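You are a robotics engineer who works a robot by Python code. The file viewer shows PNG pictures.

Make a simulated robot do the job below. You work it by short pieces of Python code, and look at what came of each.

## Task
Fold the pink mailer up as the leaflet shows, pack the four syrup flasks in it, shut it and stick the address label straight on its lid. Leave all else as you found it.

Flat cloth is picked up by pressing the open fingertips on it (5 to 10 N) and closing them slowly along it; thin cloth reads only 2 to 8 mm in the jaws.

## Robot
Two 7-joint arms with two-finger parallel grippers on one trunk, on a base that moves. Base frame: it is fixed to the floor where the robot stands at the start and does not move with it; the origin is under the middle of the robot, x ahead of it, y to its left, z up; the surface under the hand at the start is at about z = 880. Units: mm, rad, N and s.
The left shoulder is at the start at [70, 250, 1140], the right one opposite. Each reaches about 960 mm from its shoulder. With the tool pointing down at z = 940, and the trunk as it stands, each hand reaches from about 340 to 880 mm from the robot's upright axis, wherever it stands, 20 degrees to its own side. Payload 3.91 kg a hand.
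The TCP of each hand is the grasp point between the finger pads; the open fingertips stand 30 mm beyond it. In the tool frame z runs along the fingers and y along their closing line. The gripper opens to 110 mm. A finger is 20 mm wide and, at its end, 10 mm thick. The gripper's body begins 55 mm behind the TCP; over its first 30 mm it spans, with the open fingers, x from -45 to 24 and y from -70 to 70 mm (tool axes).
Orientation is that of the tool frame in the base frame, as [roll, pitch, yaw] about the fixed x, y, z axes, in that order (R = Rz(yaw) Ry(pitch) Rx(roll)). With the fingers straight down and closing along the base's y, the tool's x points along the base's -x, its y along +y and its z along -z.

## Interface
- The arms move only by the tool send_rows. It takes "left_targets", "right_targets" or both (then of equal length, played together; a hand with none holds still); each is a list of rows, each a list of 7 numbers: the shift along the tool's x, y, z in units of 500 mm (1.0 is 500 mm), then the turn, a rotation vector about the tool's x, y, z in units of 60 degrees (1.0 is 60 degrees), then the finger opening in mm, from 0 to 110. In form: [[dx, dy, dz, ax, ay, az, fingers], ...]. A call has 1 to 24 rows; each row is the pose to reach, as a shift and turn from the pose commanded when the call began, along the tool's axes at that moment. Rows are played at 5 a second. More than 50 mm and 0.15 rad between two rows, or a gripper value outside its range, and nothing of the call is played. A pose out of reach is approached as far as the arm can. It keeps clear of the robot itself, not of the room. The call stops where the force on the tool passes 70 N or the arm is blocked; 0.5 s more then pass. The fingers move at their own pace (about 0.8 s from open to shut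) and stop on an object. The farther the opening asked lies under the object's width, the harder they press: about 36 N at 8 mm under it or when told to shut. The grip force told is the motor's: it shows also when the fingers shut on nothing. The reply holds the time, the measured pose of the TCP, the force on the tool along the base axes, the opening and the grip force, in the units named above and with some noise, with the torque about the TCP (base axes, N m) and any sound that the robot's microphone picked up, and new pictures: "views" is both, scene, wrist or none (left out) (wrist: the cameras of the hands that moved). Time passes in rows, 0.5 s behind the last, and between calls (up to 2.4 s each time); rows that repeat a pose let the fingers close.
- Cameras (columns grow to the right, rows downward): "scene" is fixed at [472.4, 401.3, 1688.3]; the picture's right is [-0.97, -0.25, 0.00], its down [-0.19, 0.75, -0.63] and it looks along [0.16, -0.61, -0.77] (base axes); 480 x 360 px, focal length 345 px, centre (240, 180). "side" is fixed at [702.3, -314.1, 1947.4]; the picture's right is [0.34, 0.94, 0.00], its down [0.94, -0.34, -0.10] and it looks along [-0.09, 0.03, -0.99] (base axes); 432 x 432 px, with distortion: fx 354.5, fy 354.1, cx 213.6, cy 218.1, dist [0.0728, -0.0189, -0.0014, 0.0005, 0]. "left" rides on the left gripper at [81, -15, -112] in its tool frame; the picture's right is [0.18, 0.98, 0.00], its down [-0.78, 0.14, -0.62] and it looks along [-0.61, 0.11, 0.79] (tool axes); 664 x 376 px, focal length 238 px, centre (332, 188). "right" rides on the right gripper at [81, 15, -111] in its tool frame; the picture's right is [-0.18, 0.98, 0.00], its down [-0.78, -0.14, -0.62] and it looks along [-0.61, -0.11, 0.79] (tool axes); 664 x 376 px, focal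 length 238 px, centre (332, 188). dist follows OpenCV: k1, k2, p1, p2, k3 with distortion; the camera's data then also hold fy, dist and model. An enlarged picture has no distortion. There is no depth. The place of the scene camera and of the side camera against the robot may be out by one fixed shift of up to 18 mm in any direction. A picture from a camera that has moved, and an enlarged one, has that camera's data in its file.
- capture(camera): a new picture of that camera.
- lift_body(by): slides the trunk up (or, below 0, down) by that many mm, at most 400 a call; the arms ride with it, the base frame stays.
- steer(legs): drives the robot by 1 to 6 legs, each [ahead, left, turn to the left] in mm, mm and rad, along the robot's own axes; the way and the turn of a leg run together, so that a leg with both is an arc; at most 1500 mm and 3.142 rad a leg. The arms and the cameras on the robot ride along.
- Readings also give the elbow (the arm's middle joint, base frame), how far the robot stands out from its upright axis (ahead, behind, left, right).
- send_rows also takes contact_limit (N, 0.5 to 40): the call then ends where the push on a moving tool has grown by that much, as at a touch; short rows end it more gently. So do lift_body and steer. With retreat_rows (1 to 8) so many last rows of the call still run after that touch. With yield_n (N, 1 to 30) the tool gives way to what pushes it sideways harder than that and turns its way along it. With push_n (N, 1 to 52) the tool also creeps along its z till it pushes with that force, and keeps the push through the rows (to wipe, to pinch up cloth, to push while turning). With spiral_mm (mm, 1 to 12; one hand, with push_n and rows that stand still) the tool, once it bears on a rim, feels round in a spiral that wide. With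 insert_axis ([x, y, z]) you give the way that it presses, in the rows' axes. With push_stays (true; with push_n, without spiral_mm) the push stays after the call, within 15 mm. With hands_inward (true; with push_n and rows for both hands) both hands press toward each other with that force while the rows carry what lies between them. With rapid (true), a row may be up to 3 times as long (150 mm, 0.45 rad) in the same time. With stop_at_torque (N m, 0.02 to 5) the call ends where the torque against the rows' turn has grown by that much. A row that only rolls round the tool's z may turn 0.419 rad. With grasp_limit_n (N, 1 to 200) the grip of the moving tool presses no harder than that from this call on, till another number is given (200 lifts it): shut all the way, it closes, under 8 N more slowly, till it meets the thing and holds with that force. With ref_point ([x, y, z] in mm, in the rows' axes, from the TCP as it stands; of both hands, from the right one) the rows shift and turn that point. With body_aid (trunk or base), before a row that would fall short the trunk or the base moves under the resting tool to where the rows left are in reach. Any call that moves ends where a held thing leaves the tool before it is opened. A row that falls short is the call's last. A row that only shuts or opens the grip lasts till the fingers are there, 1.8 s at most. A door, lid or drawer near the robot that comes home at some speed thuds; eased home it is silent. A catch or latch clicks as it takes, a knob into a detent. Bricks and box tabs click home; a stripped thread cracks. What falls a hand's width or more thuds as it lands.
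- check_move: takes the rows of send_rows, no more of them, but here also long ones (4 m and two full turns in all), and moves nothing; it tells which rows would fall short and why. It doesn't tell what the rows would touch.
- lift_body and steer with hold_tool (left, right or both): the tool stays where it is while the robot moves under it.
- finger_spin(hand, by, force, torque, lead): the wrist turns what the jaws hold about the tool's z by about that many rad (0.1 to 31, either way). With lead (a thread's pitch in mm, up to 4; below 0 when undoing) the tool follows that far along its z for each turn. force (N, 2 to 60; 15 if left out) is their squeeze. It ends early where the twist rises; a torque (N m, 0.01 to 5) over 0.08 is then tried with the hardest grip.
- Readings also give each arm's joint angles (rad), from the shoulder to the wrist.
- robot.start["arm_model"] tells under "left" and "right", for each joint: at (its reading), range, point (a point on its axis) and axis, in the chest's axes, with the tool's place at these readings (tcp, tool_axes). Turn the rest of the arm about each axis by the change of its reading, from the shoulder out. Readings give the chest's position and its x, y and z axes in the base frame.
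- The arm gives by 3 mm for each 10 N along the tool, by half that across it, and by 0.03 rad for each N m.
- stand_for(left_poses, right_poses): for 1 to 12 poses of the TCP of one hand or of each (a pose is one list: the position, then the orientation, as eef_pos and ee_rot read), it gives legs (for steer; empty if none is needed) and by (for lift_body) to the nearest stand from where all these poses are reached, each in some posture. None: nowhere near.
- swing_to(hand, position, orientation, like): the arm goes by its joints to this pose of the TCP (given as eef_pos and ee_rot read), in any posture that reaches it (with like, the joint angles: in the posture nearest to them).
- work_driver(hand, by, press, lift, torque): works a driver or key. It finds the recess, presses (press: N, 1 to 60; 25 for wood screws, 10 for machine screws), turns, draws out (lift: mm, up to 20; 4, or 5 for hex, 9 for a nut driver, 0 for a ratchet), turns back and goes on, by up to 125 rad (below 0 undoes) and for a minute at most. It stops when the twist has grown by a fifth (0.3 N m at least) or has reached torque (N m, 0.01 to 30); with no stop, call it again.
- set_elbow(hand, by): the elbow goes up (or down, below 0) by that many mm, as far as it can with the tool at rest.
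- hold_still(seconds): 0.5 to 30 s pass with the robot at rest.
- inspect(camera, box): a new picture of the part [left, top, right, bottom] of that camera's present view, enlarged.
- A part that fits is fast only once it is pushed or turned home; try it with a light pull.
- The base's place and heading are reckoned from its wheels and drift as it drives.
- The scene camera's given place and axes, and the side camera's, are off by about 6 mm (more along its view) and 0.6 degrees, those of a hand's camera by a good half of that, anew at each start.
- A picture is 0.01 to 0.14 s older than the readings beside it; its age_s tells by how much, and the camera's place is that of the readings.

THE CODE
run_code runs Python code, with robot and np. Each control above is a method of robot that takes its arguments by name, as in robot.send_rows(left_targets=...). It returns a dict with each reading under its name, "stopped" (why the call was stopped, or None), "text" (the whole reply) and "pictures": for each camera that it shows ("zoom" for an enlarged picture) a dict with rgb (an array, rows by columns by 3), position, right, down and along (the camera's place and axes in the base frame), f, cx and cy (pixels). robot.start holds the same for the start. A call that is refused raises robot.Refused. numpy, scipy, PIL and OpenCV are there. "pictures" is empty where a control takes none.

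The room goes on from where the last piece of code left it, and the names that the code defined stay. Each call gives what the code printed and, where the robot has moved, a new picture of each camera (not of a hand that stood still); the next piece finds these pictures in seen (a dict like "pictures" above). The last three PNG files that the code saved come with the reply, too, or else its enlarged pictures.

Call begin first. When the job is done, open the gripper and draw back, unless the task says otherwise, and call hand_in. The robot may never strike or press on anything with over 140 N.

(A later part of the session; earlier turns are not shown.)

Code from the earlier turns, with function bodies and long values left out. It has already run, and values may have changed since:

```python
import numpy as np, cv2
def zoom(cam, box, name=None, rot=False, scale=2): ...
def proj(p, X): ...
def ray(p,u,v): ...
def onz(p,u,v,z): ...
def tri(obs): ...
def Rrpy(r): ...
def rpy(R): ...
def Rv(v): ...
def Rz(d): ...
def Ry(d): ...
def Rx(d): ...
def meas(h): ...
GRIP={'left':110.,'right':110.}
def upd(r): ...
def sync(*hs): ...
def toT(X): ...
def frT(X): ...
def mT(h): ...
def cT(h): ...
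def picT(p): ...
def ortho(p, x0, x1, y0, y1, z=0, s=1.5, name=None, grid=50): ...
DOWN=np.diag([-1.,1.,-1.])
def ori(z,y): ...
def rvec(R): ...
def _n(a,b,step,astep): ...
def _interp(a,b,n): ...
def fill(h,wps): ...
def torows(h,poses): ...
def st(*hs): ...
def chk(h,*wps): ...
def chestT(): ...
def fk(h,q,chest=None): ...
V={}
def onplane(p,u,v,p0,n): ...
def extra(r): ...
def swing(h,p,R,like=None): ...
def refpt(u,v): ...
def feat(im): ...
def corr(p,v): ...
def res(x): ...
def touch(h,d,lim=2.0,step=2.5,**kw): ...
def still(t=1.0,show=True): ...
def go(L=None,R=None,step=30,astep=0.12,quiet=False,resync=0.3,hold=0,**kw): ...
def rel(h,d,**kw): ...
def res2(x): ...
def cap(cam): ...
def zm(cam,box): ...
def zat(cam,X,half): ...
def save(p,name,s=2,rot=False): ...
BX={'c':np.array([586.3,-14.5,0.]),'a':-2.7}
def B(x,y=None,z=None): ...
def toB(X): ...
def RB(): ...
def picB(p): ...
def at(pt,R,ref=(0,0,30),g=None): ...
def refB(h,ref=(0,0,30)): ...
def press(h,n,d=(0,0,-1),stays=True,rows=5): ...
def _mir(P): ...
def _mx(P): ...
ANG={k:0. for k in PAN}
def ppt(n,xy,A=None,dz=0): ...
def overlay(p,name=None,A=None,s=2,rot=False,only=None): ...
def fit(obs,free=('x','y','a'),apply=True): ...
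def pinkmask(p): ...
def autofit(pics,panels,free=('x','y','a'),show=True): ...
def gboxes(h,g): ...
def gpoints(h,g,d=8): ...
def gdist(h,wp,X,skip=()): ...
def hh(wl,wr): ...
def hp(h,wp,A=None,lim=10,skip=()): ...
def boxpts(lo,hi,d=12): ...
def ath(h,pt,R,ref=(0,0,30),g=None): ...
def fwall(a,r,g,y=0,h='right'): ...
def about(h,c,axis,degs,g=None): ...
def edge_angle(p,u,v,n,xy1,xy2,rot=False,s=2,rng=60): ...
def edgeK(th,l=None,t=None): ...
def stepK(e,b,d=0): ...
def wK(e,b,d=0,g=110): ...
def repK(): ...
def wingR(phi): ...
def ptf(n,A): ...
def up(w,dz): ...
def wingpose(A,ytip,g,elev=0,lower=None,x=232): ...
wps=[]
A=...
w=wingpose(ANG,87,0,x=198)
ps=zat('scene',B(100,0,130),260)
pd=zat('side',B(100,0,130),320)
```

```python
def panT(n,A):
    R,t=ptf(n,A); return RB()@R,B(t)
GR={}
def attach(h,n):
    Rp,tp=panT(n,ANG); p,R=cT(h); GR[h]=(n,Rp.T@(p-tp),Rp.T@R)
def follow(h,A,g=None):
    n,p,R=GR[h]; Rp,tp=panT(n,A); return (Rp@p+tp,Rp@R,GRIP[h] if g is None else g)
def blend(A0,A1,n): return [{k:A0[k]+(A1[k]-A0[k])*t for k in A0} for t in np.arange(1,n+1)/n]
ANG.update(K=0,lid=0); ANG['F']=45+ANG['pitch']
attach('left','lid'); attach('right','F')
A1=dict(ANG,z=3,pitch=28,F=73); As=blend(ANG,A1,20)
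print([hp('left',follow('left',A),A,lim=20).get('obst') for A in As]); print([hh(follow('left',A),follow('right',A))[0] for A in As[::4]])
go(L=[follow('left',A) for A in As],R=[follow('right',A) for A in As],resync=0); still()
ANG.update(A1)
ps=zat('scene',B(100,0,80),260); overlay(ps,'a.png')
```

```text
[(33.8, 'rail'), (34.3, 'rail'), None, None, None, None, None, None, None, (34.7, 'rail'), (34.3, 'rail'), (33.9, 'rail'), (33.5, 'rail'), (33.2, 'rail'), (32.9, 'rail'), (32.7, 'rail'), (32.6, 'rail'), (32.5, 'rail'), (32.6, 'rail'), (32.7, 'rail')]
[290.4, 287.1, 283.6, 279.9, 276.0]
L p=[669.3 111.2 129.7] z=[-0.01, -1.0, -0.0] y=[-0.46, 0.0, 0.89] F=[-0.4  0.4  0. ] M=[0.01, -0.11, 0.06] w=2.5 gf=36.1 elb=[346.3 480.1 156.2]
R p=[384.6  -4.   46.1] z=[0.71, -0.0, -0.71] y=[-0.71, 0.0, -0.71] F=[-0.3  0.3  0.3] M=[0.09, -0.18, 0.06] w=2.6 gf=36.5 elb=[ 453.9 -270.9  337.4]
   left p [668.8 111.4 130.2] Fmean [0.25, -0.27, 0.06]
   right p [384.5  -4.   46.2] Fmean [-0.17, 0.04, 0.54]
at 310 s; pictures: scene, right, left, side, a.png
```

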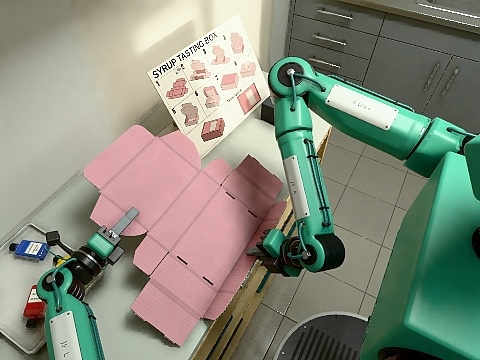

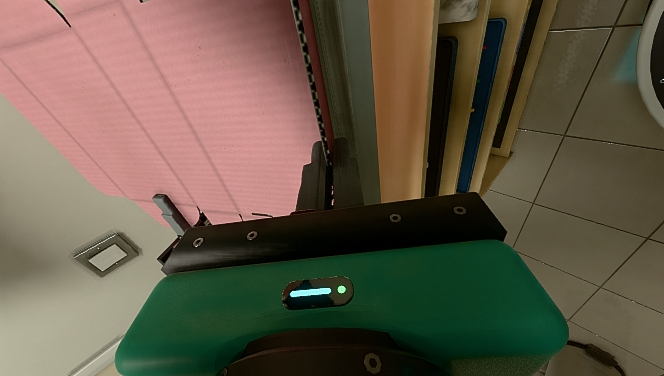

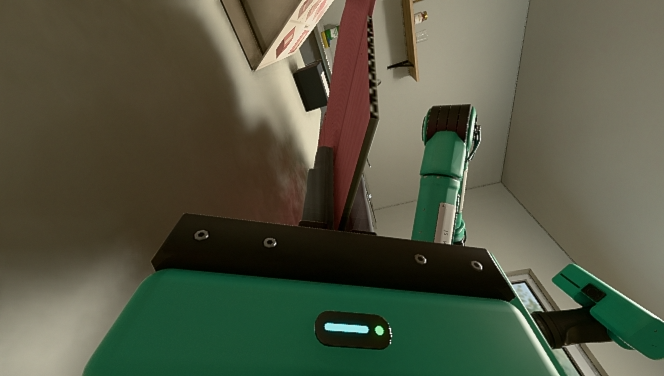

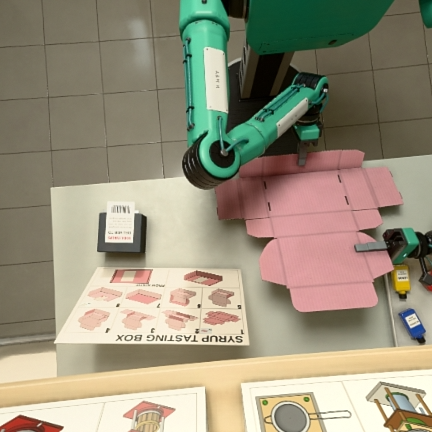

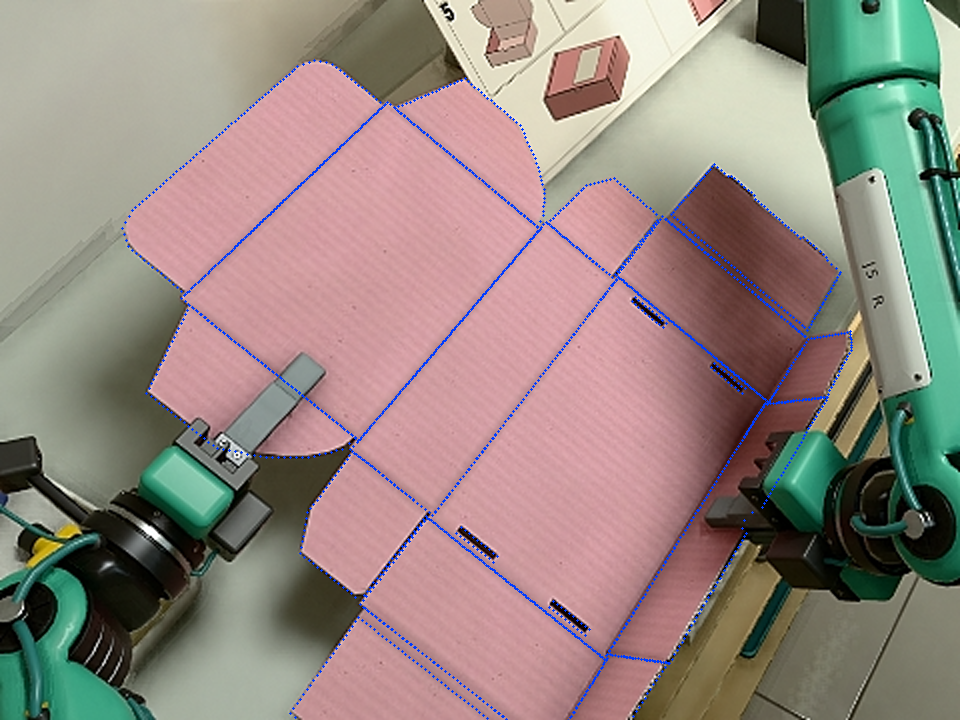

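```python
p,R=cT('right')
go(R=(p,R,70),hold=3,resync=0,quiet=True)
go(R=(p-R[:,2]*55,R,70),step=10,resync=0)
ANG.update(z=0,F=55,pitch=28.5)
HK=Ry(-14)@DOWN
def holdK(A,dz=0,x=45,y=45):
    off=1.5+10*abs(np.sin(np.radians(A['pitch']-14)))
    return ath('right',ppt('base',[x,y],A,dz=off+dz),HK,(0,0,30),0)
w=holdK(ANG,15); print(hp('right',w,lim=25),hh(follow('left',ANG),w))
go(R=[([400,-20,190],Ry(-30)@Rz(45)@DOWN,0),holdK(ANG,70),holdK(ANG,12)])
ps=zat('scene',B(100,0,80),260); pd=zat('side',B(100,0,130),320)
autofit([ps,pd],['wL','wR','tuck','eKL','iR','eKR','iL'],free=('pitch','K','lid','x','y','a'))
overlay(ps,'a.png')
```

```text
R p=[346.4  -2.7  84.8] z=[0.71, -0.01, -0.71] y=[-0.71, 0.01, -0.71] F=[-0.8 -0.7 -0.1] M=[0.01, -0.02, 0.01] w=70.2 gf=0.1 elb=[ 448.6 -244.9  371.8]
{'base': (16.1, 'f+'), 'K': (24.7, 'f-')} (104.9, 'rail', 'rail')
R p=[517.9  40.2 101. ] z=[0.24, 0.0, -0.97] y=[0.01, 1.0, 0.01] F=[-0.4 -0.5 -0.1] M=[-0.01, -0.0, 0.01] w=0.2 gf=27.0 elb=[ 445.  -328.8  303.7]
{'pitch': 30.59, 'K': -4.68, 'lid': 1.92, 'x': 502.75, 'y': -5.34, 'a': -0.42} inliers 0.66
at 317 s; pictures: scene, right, side, a.png
```

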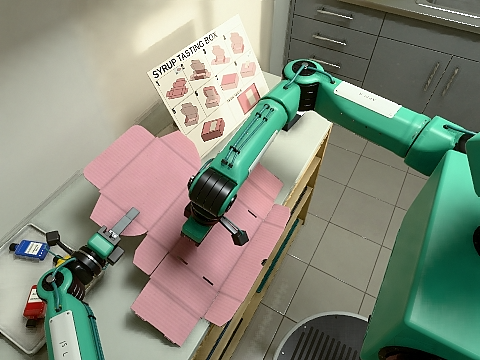

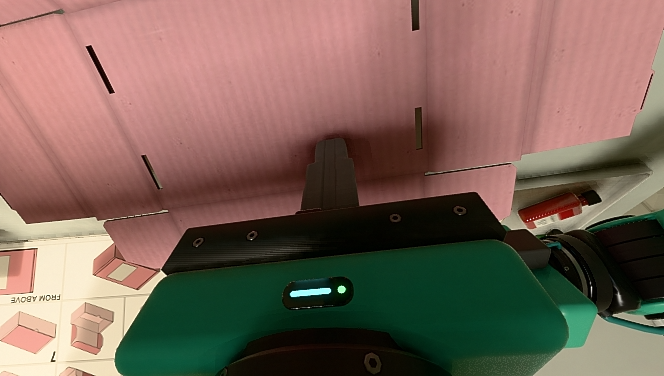

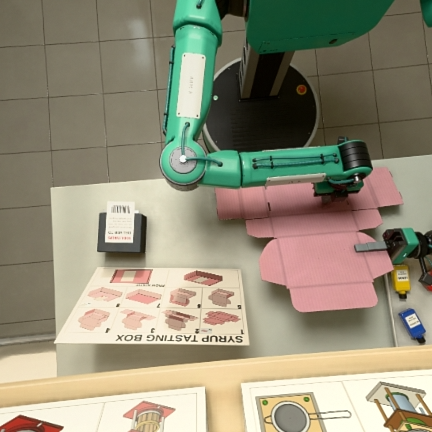

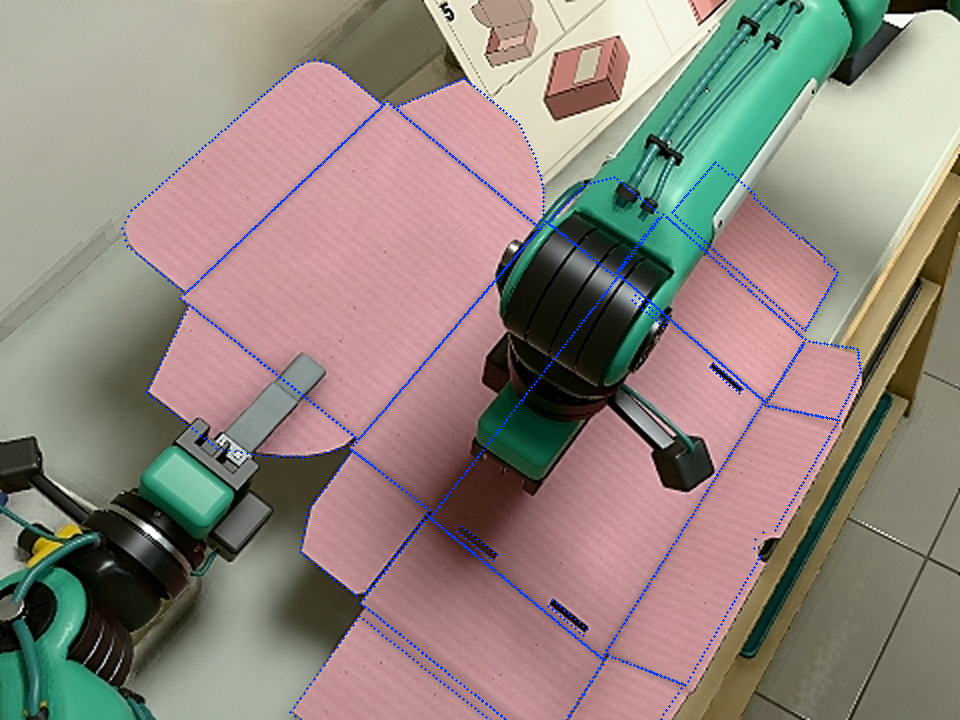

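```python
BX['c']=np.array([500.6,-5.1,0]); BX['a']=-0.46
ANG.update(pitch=28.6,K=0,lid=0,z=0,F=54)
go(R=holdK(ANG,0),step=3,resync=0); still()
for pit,K in[(20,17),(10,37),(0,58)]:
    A1=dict(ANG,pitch=pit,K=K); As=blend(ANG,A1,8)
    print(hp('left',follow('left',A1),A1,lim=25),hh(follow('left',A1),holdK(A1)))
    r=go(L=[follow('left',A) for A in As],R=[holdK(A,-1.5) for A in As],resync=0); still(); ANG.update(A1)
    if r['stopped']: break
ps=zat('scene',B(50,0,80),220); overlay(ps,'a.png')
```

```text
R p=[523.5  40.1  90. ] z=[0.24, 0.0, -0.97] y=[0.01, 1.0, 0.0] F=[ 0.2 -1.4 -0.3] M=[-0.01, 0.01, -0.01] w=0.2 gf=27.6 elb=[ 442.7 -331.2  295.9]
   left p [668.8 110.3 131. ] Fmean [0.16, -0.16, 0.06]
   right p [523.4  40.3  90.2] Fmean [-0.24, -0.15, 0.27]
{'lid': (-1.9, 'f+'), 'eKL': (21.9, 'nub'), 'wL': (-1.9, 'f+'), 'obst': (27.6, 'rail')} (88.4, 'rail', 'body')
L p=[667.9 111.7 125.5] z=[-0.0, -1.0, -0.0] y=[-0.6, -0.0, 0.8] F=[ 2.4  1.7 -0.3] M=[-0.04, -0.2, 0.04] w=2.5 gf=36.1 elb=[340.6 478.5 151. ]
R p=[532.   40.7  73.5] z=[0.24, 0.0, -0.97] y=[0.01, 1.0, 0.01] F=[-1.8 -0.9  3.8] M=[-0.01, 0.01, -0.03] w=0.2 gf=26.9 elb=[ 445.7 -328.4  286.4]
   left p [667.9 111.7 125.4] Fmean [3.01, 1.48, 0.24]
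   right p [532.   40.7  73.5] Fmean [-2.96, -0.91, 3.62]
{'lid': (-1.9, 'f+'), 'eKL': (21.9, 'nub'), 'wL': (-1.9, 'f+'), 'obst': (23.1, 'body')} (76.2, 'rail', 'body')
L p=[660.5 110.6 116. ] z=[-0.01, -1.0, -0.0] y=[-0.73, 0.01, 0.68] F=[4.9 1.5 0.3] M=[-0.01, -0.26, 0.2] w=2.5 gf=36.0 elb=[335.7 479.7 138. ]
R p=[537.5  40.2  53.9] z=[0.24, -0.0, -0.97] y=[0.01, 1.0, -0.0] F=[-3.8 -1.   5.9] M=[-0.03, 0.08, -0.01] w=0.2 gf=27.1 elb=[ 443.8 -324.3  275.7]
   left p [660.3 110.5 116. ] Fmean [4.25, 1.92, 0.05]
   right p [537.5  40.2  53.8] Fmean [-2.4, -1.6, 5.67]
{'lid': (-1.9, 'f+'), 'eKL': (21.9, 'nub'), 'wL': (-1.9, 'f+'), 'obst': (21.6, 'body')} (61.0, 'f+', 'nub')
L p=[643.  110.7 104.6] z=[-0.01, -1.0, -0.0] y=[-0.85, 0.0, 0.53] F=[ 1.6  0.1 -0.4] M=[-0.04, -0.17, 0.15] w=2.5 gf=35.8 elb=[321.2 488.9 121.4]
R p=[538.7  41.4  33.8] z=[0.24, -0.0, -0.97] y=[0.01, 1.0, 0.0] F=[-2.3  0.3  6.3] M=[0.0, 0.1, 0.02] w=0.2 gf=26.7 elb=[ 449.2 -327.4  266.5]
   left p [643.  110.7 104.7] Fmean [1.8, 0.03, 0.09]
   right p [538.7  41.4  33.8] Fmean [-2.13, -0.77, 6.79]
at 328 s; pictures: scene, right, left, side, a.png
```

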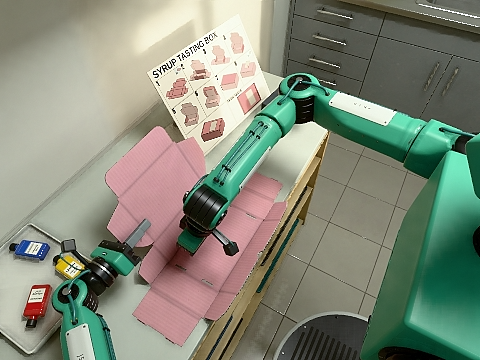

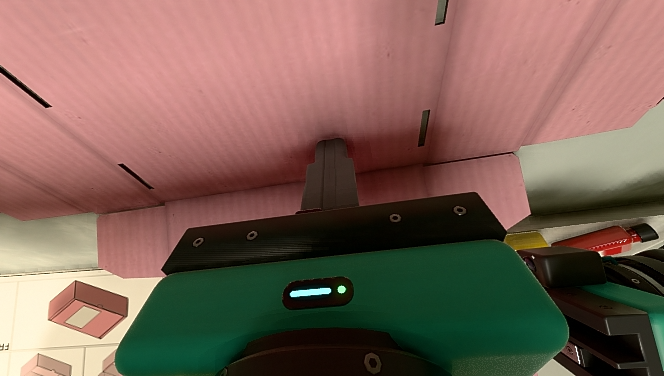

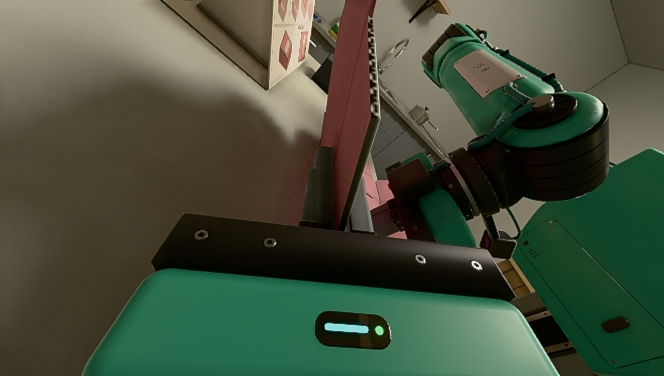

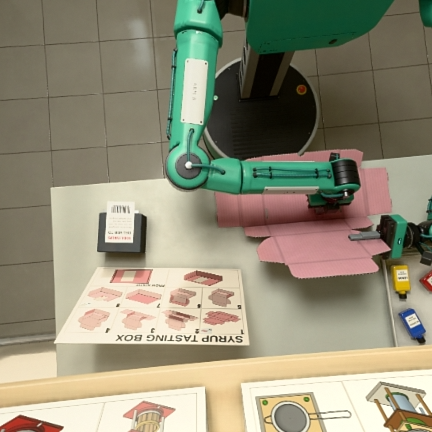

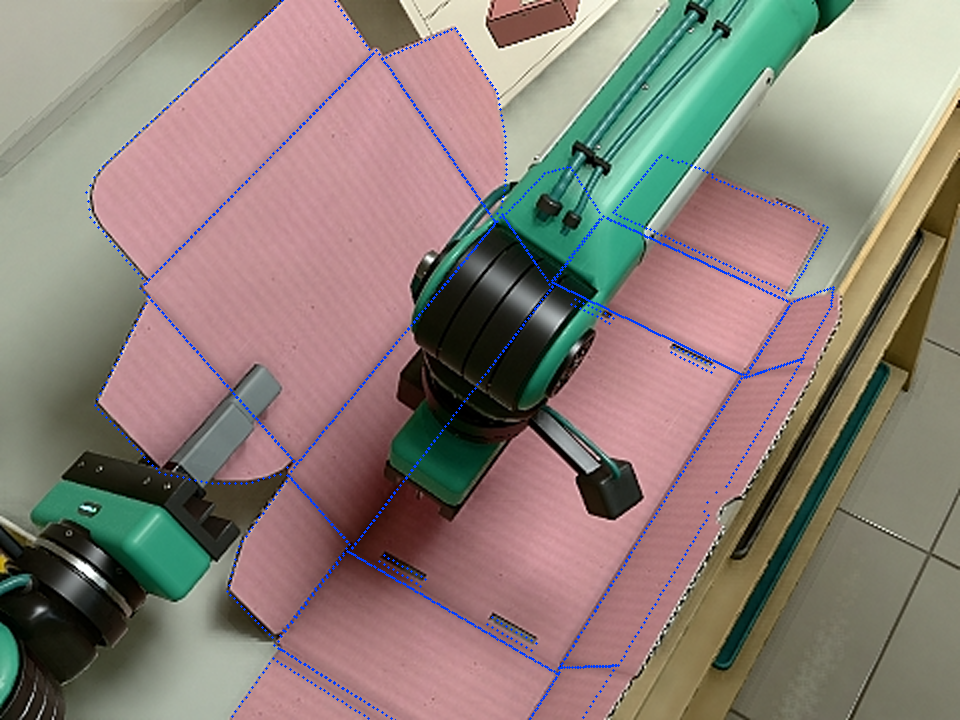

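```python
ANG['F']=36
A1=dict(ANG,K=85); print(hp('right',(*cT('right'),0),A1,lim=25),hh(follow('left',A1),(*cT('right'),0)))
press('right',12,rows=2)
go(L=[follow('left',A) for A in blend(ANG,A1,9)],resync=0); still(); ANG.update(A1)
H2=Ry(-42)@DOWN
A2=dict(ANG,K=131)
for x in(-20,-30,-40):
    w=ath('right',[x,30,3],H2,(10,0,30),70); print(x,hp('right',w,A2,lim=25),hh(follow('left',A2),w))
print(hp('left',follow('left',A2),A2,lim=25))
chk('left',follow('left',dict(ANG,K=110)),follow('left',A2))
chk('right',ath('right',[-30,30,40],H2,(10,0,30),70),ath('right',[-30,30,3],H2,(10,0,30),70))
```

```text
{'base': (0.3, 'f+'), 'K': (19.0, 'f-'), 'lid': (15.2, 'nub'), 'table': (1.4, 'f+')} (16.3, 'f+', 'nub')
R p=[538.7  41.4  33.5] z=[0.24, 0.0, -0.97] y=[0.01, 1.0, 0.0] F=[-2.  -0.4 10.7] M=[-0.02, 0.08, 0.0] w=0.2 gf=26.9 elb=[ 449.2 -327.4  266.5]
L p=[588.6 111.5 124.9] z=[-0.0, -1.0, -0.01] y=[-1.0, 0.0, 0.09] F=[ 2.1  1.3 -3.6] M=[-0.06, -0.15, 0.13] w=2.5 gf=36.3 elb=[284.9 515.4 113.5]
   left p [588.9 111.3 125.1] Fmean [2.3, 0.55, -2.28]
   right p [538.9  40.9  35.8] Fmean [-2.38, -0.95, 13.0]
-20 {'base': (1.7, 'f+'), 'lid': (16.0, 'nub'), 'tuck': (10.6, 'wrist'), 'table': (3.0, 'f+')} (31.7, 'F+', 'rail')
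-30 {'base': (2.1, 'f-'), 'lid': (23.5, 'nub'), 'tuck': (18.1, 'wrist'), 'table': (3.0, 'f+')} (39.9, 'f+', 'nub')
-40 {'base': (1.7, 'f+'), 'table': (3.0, 'f+')} (47.6, 'f+', 'nub')
{'lid': (-1.9, 'f+'), 'eKL': (21.9, 'nub'), 'wL': (-1.9, 'f+'), 'iL': (23.7, 'wrist'), 'table': (23.4, 'wrist')}
every row is in reach
every row is in reach
at 332 s; pictures: scene, left, side
```

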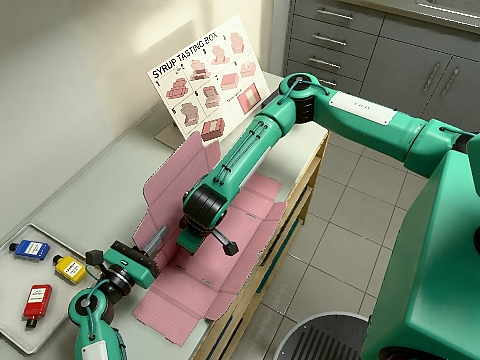

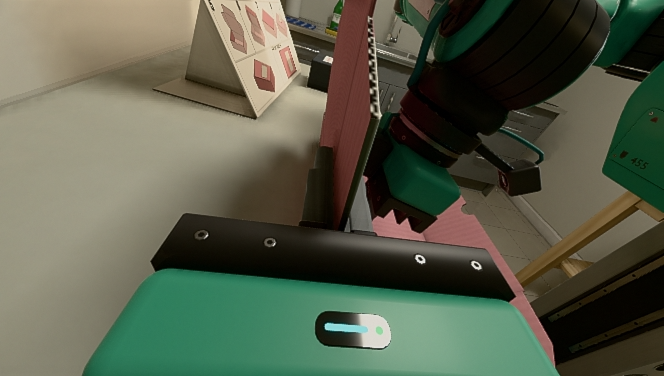

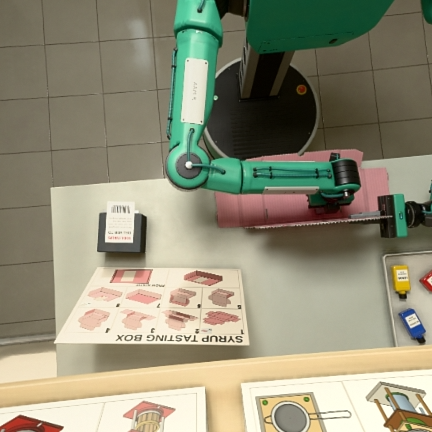

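```python
OFFL=np.array([0,0,-2.5])
rel('left',OFFL,resync=0,quiet=True); attach('left','lid'); still()
p,R=mT('right'); sync('right')
go(R=(p+[-3,0,12],R),resync=0,step=2,quiet=True); still()
pd=zat('side',B(0,0,0),280); ps=zat('scene',B(0,50,50),220)
BXo=dict(c=BX['c'].copy(),a=BX['a'])
autofit([pd,ps],['base','iL','iR'],free=('x','y','a'))
overlay(ps,'a.png'); overlay(cap('left'),'b.png')
```

```text
left p [588.5 110.8 122.8] Fmean [2.41, 0.31, -0.45]
   right p [540.1  39.7  34.5] Fmean [-1.02, 0.3, 11.06]
   left p [589.7 110.4 121.7] Fmean [0.25, -0.19, 0.12]
   right p [537.9  38.8  41.8] Fmean [-0.08, 0.26, -0.16]
{'x': 492.4, 'y': -6.51, 'a': -0.41} inliers 0.38
at 336 s; pictures: scene, right, side, a.png, b.png
```

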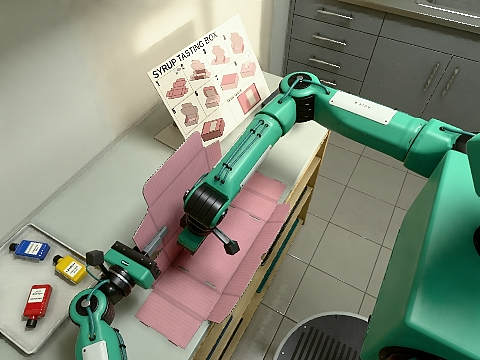

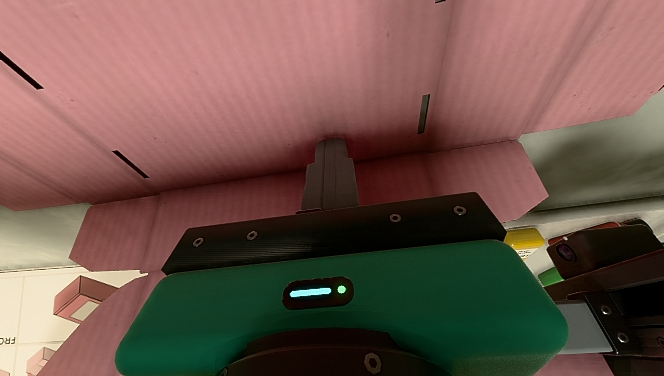

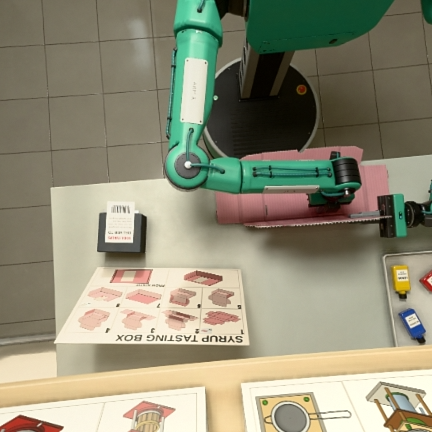

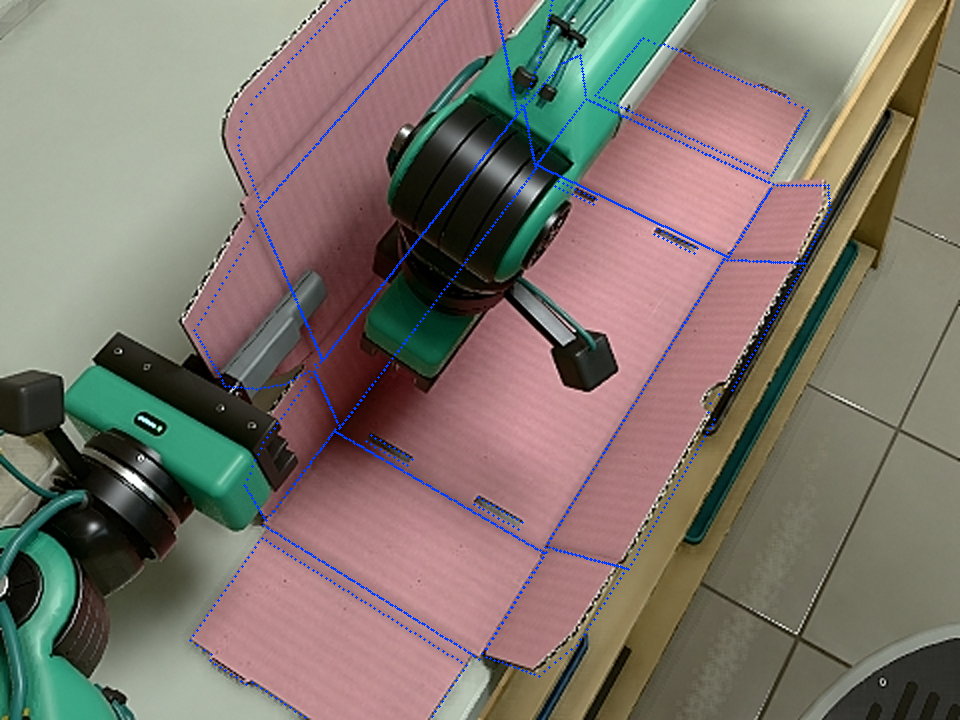

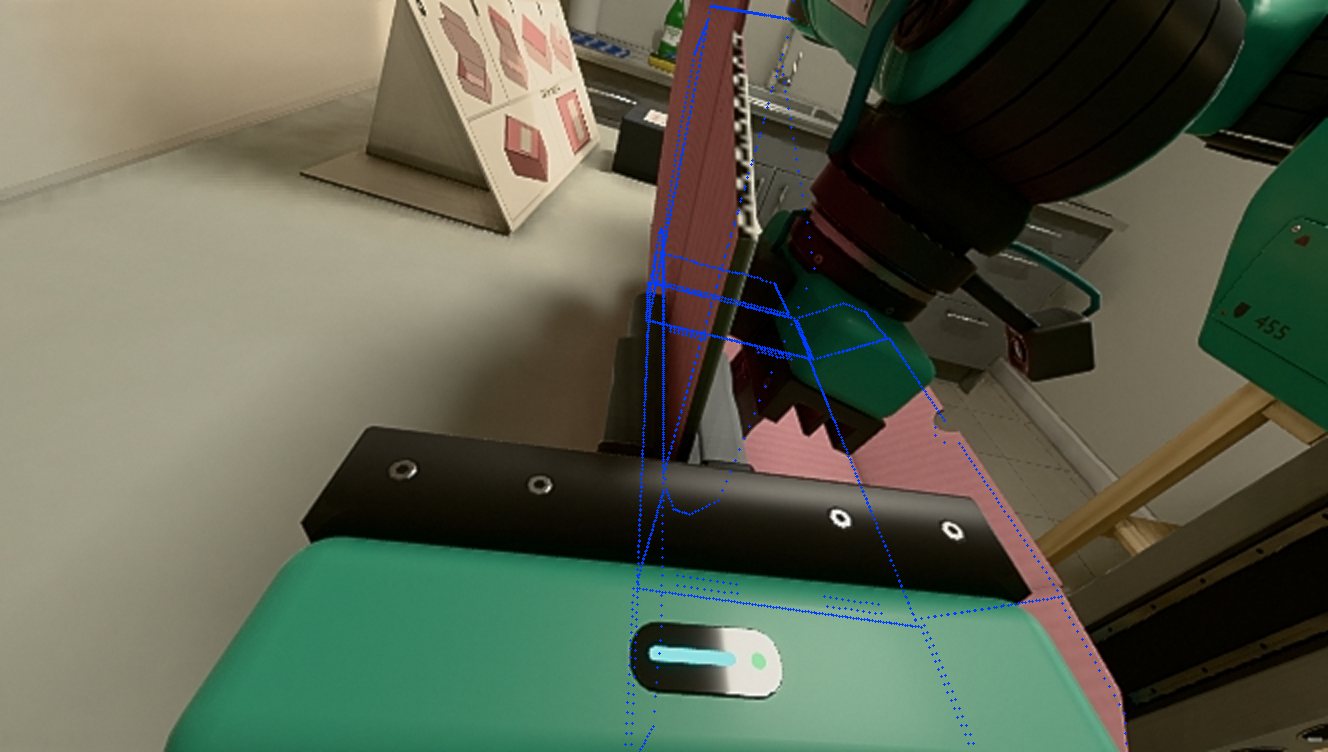

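```python
BX['c']=np.array([492.4,-5.1,0]); BX['a']=-0.46
ANG.update(K=78,lid=7)
go(R=[ath('right',[10,35,35],Ry(-25)@DOWN,(10,0,30),70),ath('right',[-32,30,14],H2,(10,0,30),70)],step=15)
touch('right',[0,0,-18],quiet=True); print(refB('right',(10,0,30)))
press('right',14,rows=4)
for K in(100,115,130):
    A1=dict(ANG,K=K,lid=0); print(hp('right',(*cT('right'),70),A1,lim=25),hh(follow('left',A1),(*cT('right'),70)))
    r=go(L=[follow('left',A) for A in blend(ANG,A1,7)],resync=0); still(); ANG.update(A1)
    if r['stopped']: break
overlay(cap('left'),'b.png'); overlay(zat('scene',B(0,50,50),220),'a.png')
```

```text
R p=[450.6  24.5  39. ] z=[0.67, -0.01, -0.75] y=[0.01, 1.0, -0.0] F=[ 0.7 -0.2 -0.4] M=[-0.01, 0.02, 0.01] w=70.1 gf=0.1 elb=[ 444.9 -310.4  272.2]
   > stopped in row 5 (right hand): the force on the tool changed by as much as was asked; the commanded pose now lies on the row's line, as far along as the tool got
[-30.8  29.5   2.7]
R p=[449.2  26.1  31.8] z=[0.68, -0.01, -0.74] y=[0.01, 1.0, -0.0] F=[ 1.1 -1.7 12.8] M=[0.02, -0.22, 0.01] w=70.0 gf=0.0 elb=[ 447.4 -307.4  266.1]
{'base': (-2.0, 'f+'), 'table': (-1.4, 'f+')} (88.2, 'rail', 'rail')
L p=[548.5 111.7 123. ] z=[-0.01, -1.0, -0.01] y=[-0.99, 0.01, -0.17] F=[ 2.9  0.3 -0.1] M=[0.07, -0.13, 0.17] w=2.5 gf=35.5 elb=[255.1 530.4 102.2]
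   left p [548.3 111.6 123.3] Fmean [2.85, 1.52, -0.09]
   right p [449.   26.2  32. ] Fmean [-1.5, -1.32, 12.19]
{'base': (-2.0, 'f+'), 'table': (-1.4, 'f+')} (68.4, 'f+', 'nub')
L p=[517.8 111.5 114.1] z=[-0.0, -1.0, -0.01] y=[-0.91, 0.01, -0.42] F=[1.6 0.  0.2] M=[0.13, -0.09, 0.25] w=2.5 gf=36.0 elb=[233.3 537.4  89.9]
   left p [517.8 111.5 114.1] Fmean [3.38, 0.08, 0.18]
   right p [448.9  26.3  31.8] Fmean [-1.67, -1.09, 14.62]
{'base': (-2.0, 'f+'), 'table': (-1.4, 'f+')} (42.9, 'f+', 'nub')
   > the right forearm leant on something, up to 5 N
L p=[492.  111.7  99. ] z=[0.01, -1.0, -0.01] y=[-0.78, -0.0, -0.63] F=[7.  0.2 5.2] M=[0.02, 0.48, 0.3] w=2.6 gf=36.4 elb=[207.9 542.   75.3]
   > the right forearm leant on something, up to 5 N
   left p [491.9 111.8  98.9] Fmean [5.46, 0.43, 4.37]
   right p [448.9  26.5  31.8] Fmean [2.01, 1.59, 13.4]
at 349 s; pictures: scene, right, left, side, b.png, a.png
```

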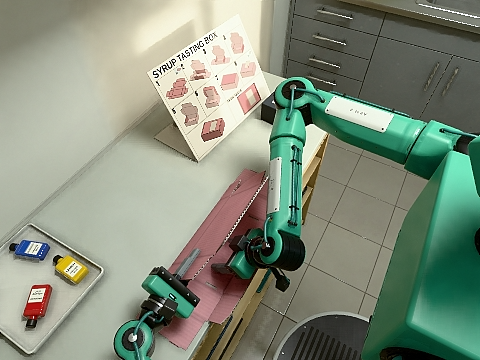

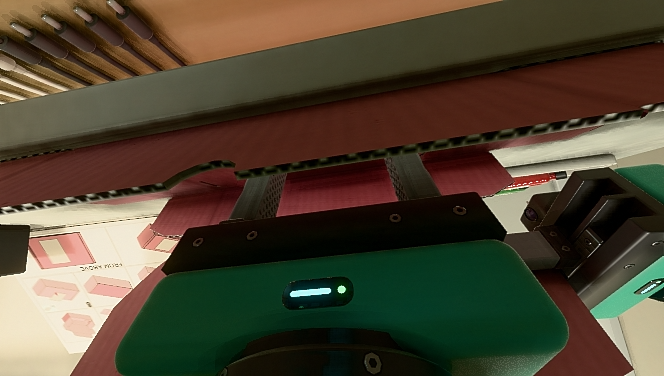

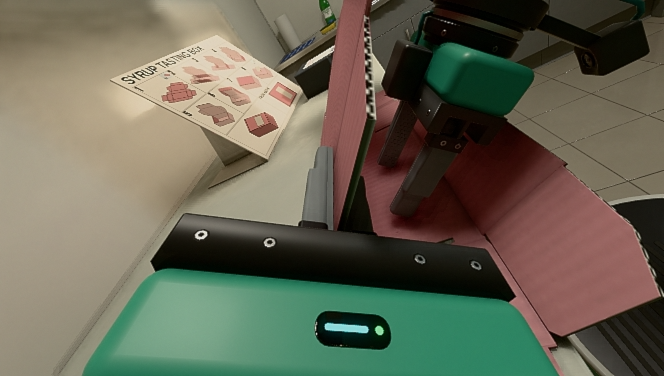

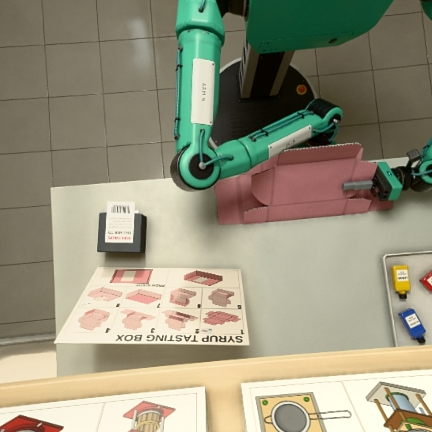

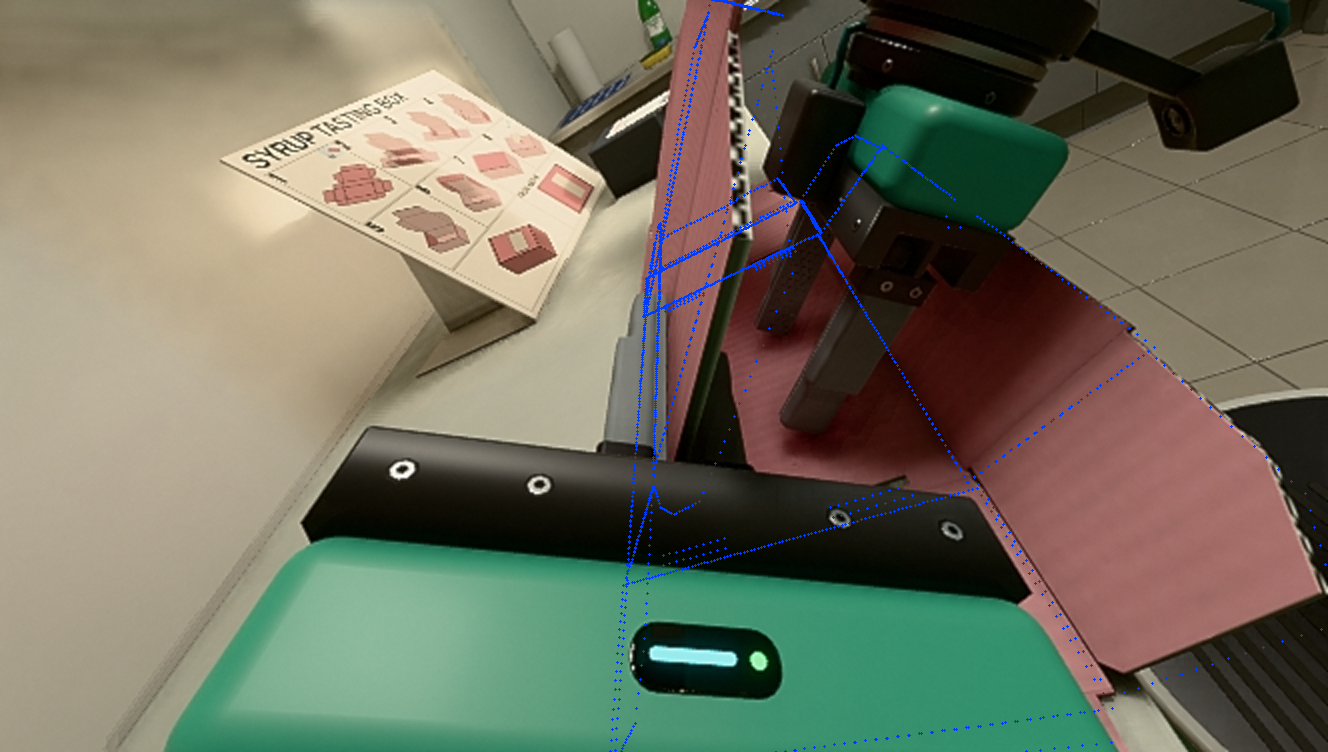

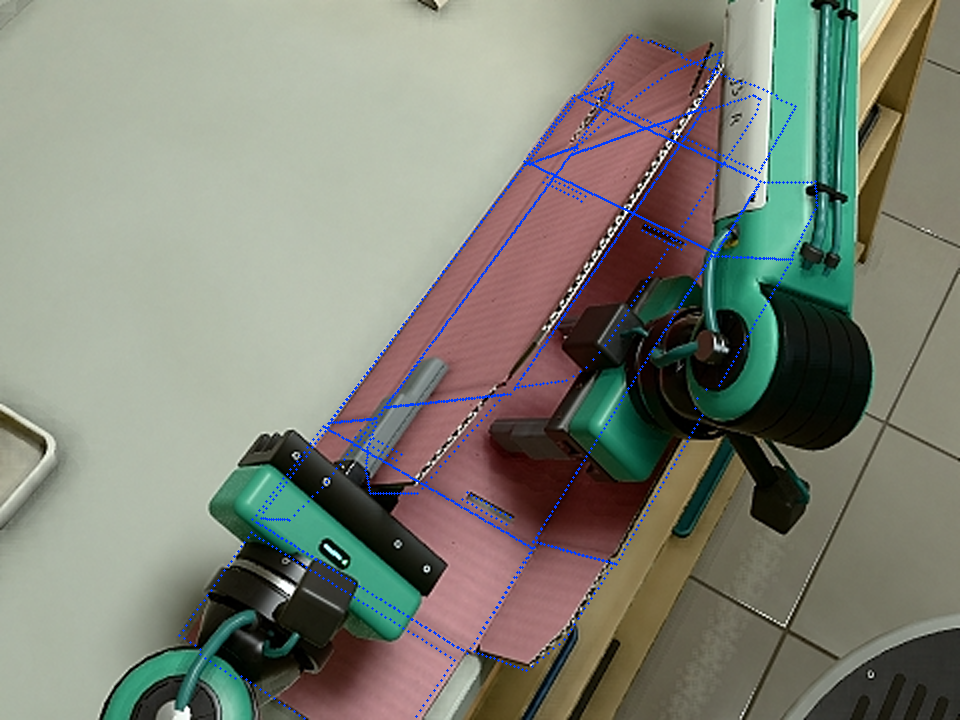

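```python
A1=dict(ANG,K=88,lid=0)
go(L=[follow('left',A) for A in blend(ANG,A1,14)],resync=0); still(); ANG.update(A1)
go(L=(None,None,70),hold=3,resync=0)
pl=cap('left'); overlay(pl,'b.png'); overlay(zat('scene',B(40,50,120),220),'a.png')
```

```text
> the right forearm leant on something, up to 5 N
L p=[572.7 112.5 123.9] z=[-0.01, -1.0, -0.01] y=[-1.0, 0.01, 0.04] F=[-0.3  2.  -0.2] M=[-0.06, -0.03, 0.06] w=2.6 gf=36.2 elb=[276.7 522.4 112.3]
   left p [572.6 112.5 123.9] Fmean [0.03, 2.18, 0.15]
   right p [448.8  26.3  31.8] Fmean [-1.06, -1.72, 14.29]
L p=[574.5 112.2 122.8] z=[-0.01, -1.0, -0.0] y=[-1.0, 0.01, 0.04] F=[-1.1 -0.1  0.8] M=[0.01, -0.01, 0.02] w=69.3 gf=0.0 elb=[280.2 519.9 111.3]
at 355 s; pictures: scene, left, side, b.png, a.png
```

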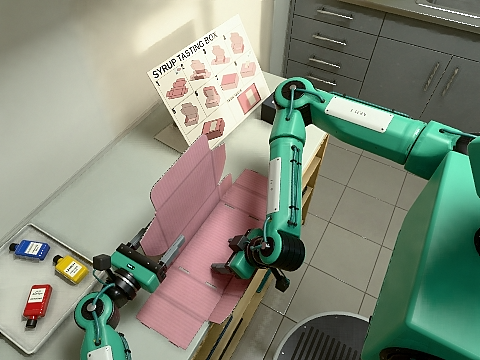

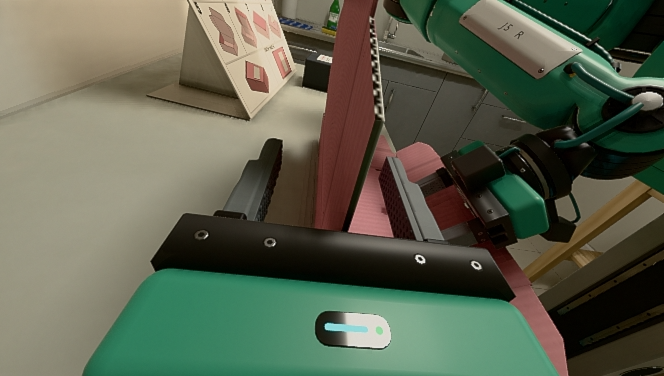

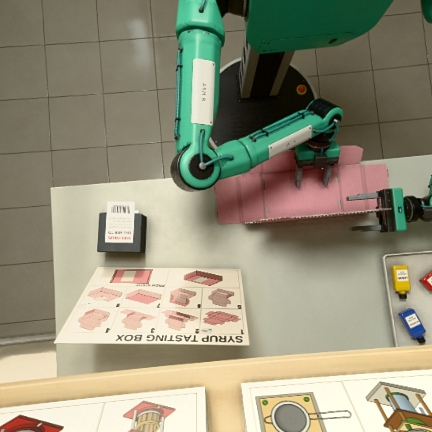

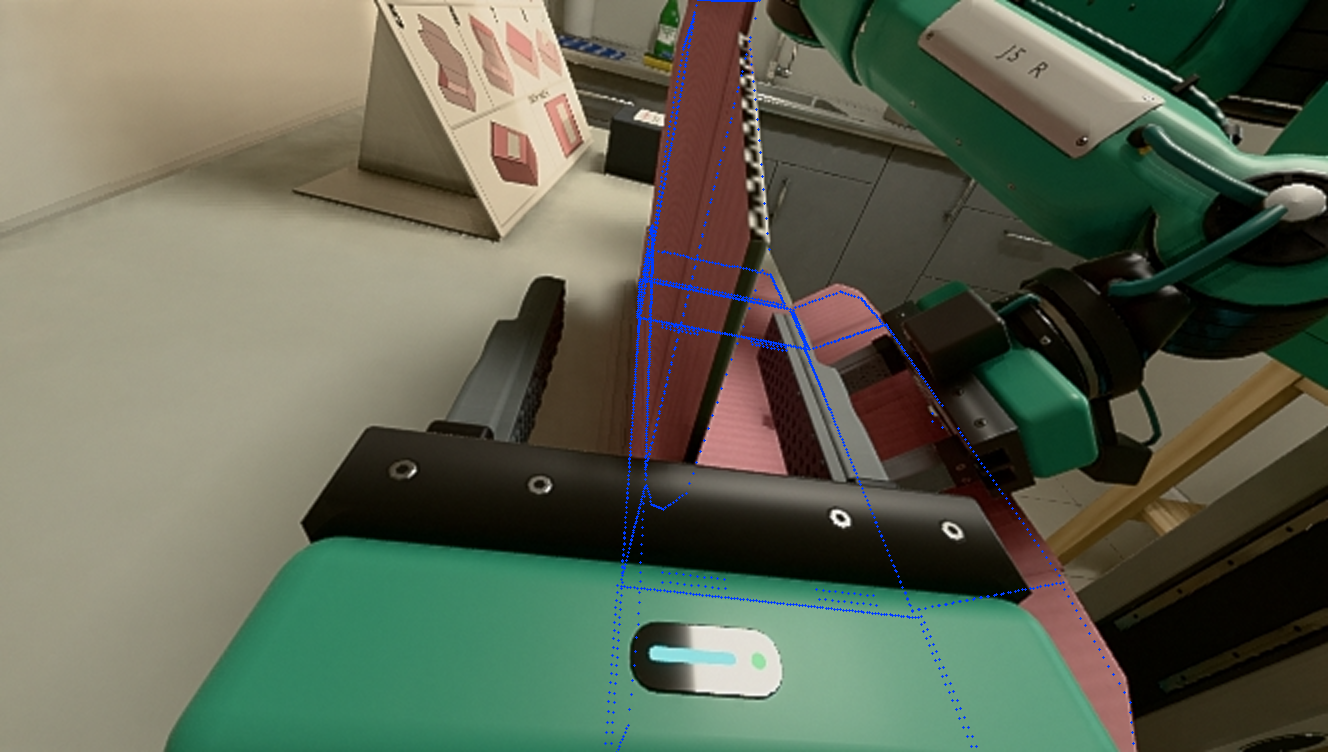

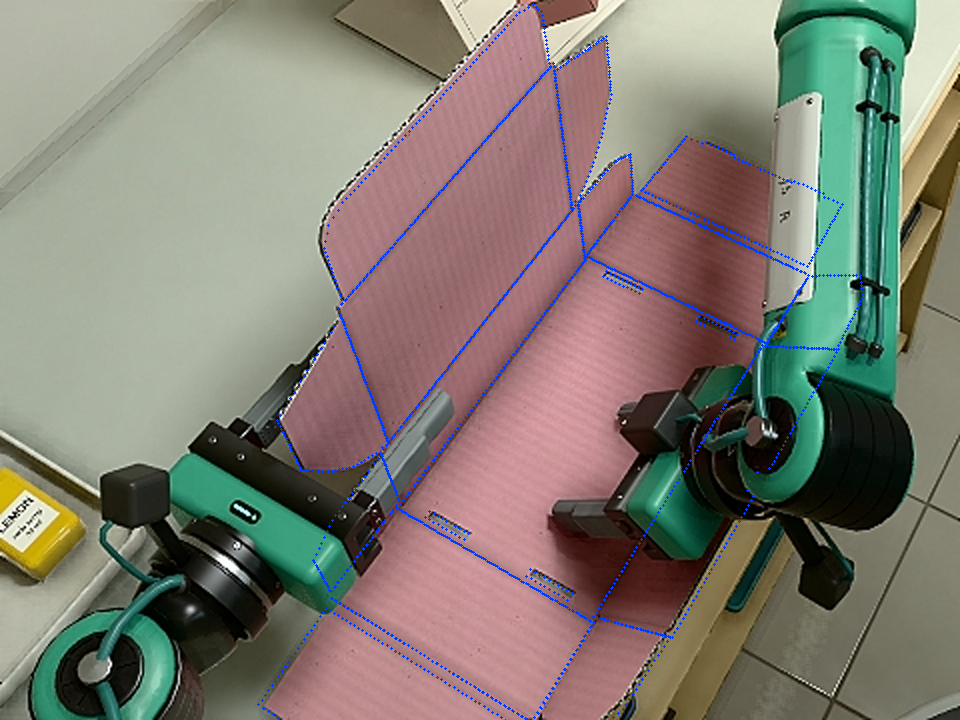

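```python
p,R=cT('left')
go(L=[(p+[0,110,0],R,70),(p+[-30,150,60],Rz(90)@Ry(60)@DOWN,60)],step=20)
press('right',7,stays=False,rows=3)
p,R=cT('right')
go(R=(p+[28,0,0],R),step=4,resync=0)
rel('right',[-5,0,30],resync=0,quiet=True); sync('right')
go(R=([440,-200,200],Ry(-30)@Rz(60)@DOWN,40))
BX['c']+=[28,0,0]
pd=zat('side',B(0,0,60),280); ps=zat('scene',B(0,0,90),250)
autofit([pd,ps],['base','iL','iR'],free=('x','y','a'))
autofit([pd,ps],['wL','wR','tuck','F','eFL','eFR'],free=('K','F','tuck'))
overlay(ps,'a.png'); overlay(pd,'b.png')
```

```text
L p=[545.  259.6 184.5] z=[-0.0, -0.86, -0.5] y=[-1.0, -0.0, 0.0] F=[ 0.4 -0.6  0.5] M=[-0.02, 0.0, -0.01] w=59.6 gf=0.1 elb=[222.4 603.6 225.8]
R p=[449.   26.4  32. ] z=[0.67, -0.01, -0.74] y=[0.01, 1.0, -0.0] F=[-1.1 -0.9  7.3] M=[0.1, -0.07, -0.04] w=70.0 gf=0.0 elb=[ 450.3 -309.4  263.1]
R p=[476.   25.3  33.6] z=[0.67, -0.01, -0.75] y=[0.01, 1.0, -0.0] F=[-6.5 -1.4 14.7] M=[0.16, -0.07, 0.07] w=70.1 gf=0.1 elb=[ 445.9 -316.2  265.5]
R p=[ 438.2 -199.9  198.4] z=[0.5, 0.01, -0.87] y=[-0.75, 0.49, -0.43] F=[-0.6  0.   0.7] M=[0.01, 0.0, 0.01] w=39.8 gf=0.0 elb=[ 279.1 -565.6  414.6]
{'x': 515.68, 'y': -5.35, 'a': -0.53} inliers 0.64
{'K': 87.39, 'F': 43.04, 'tuck': -3.53} inliers 0.6
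at 364 s; pictures: scene, right, left, side, a.png, b.png
```

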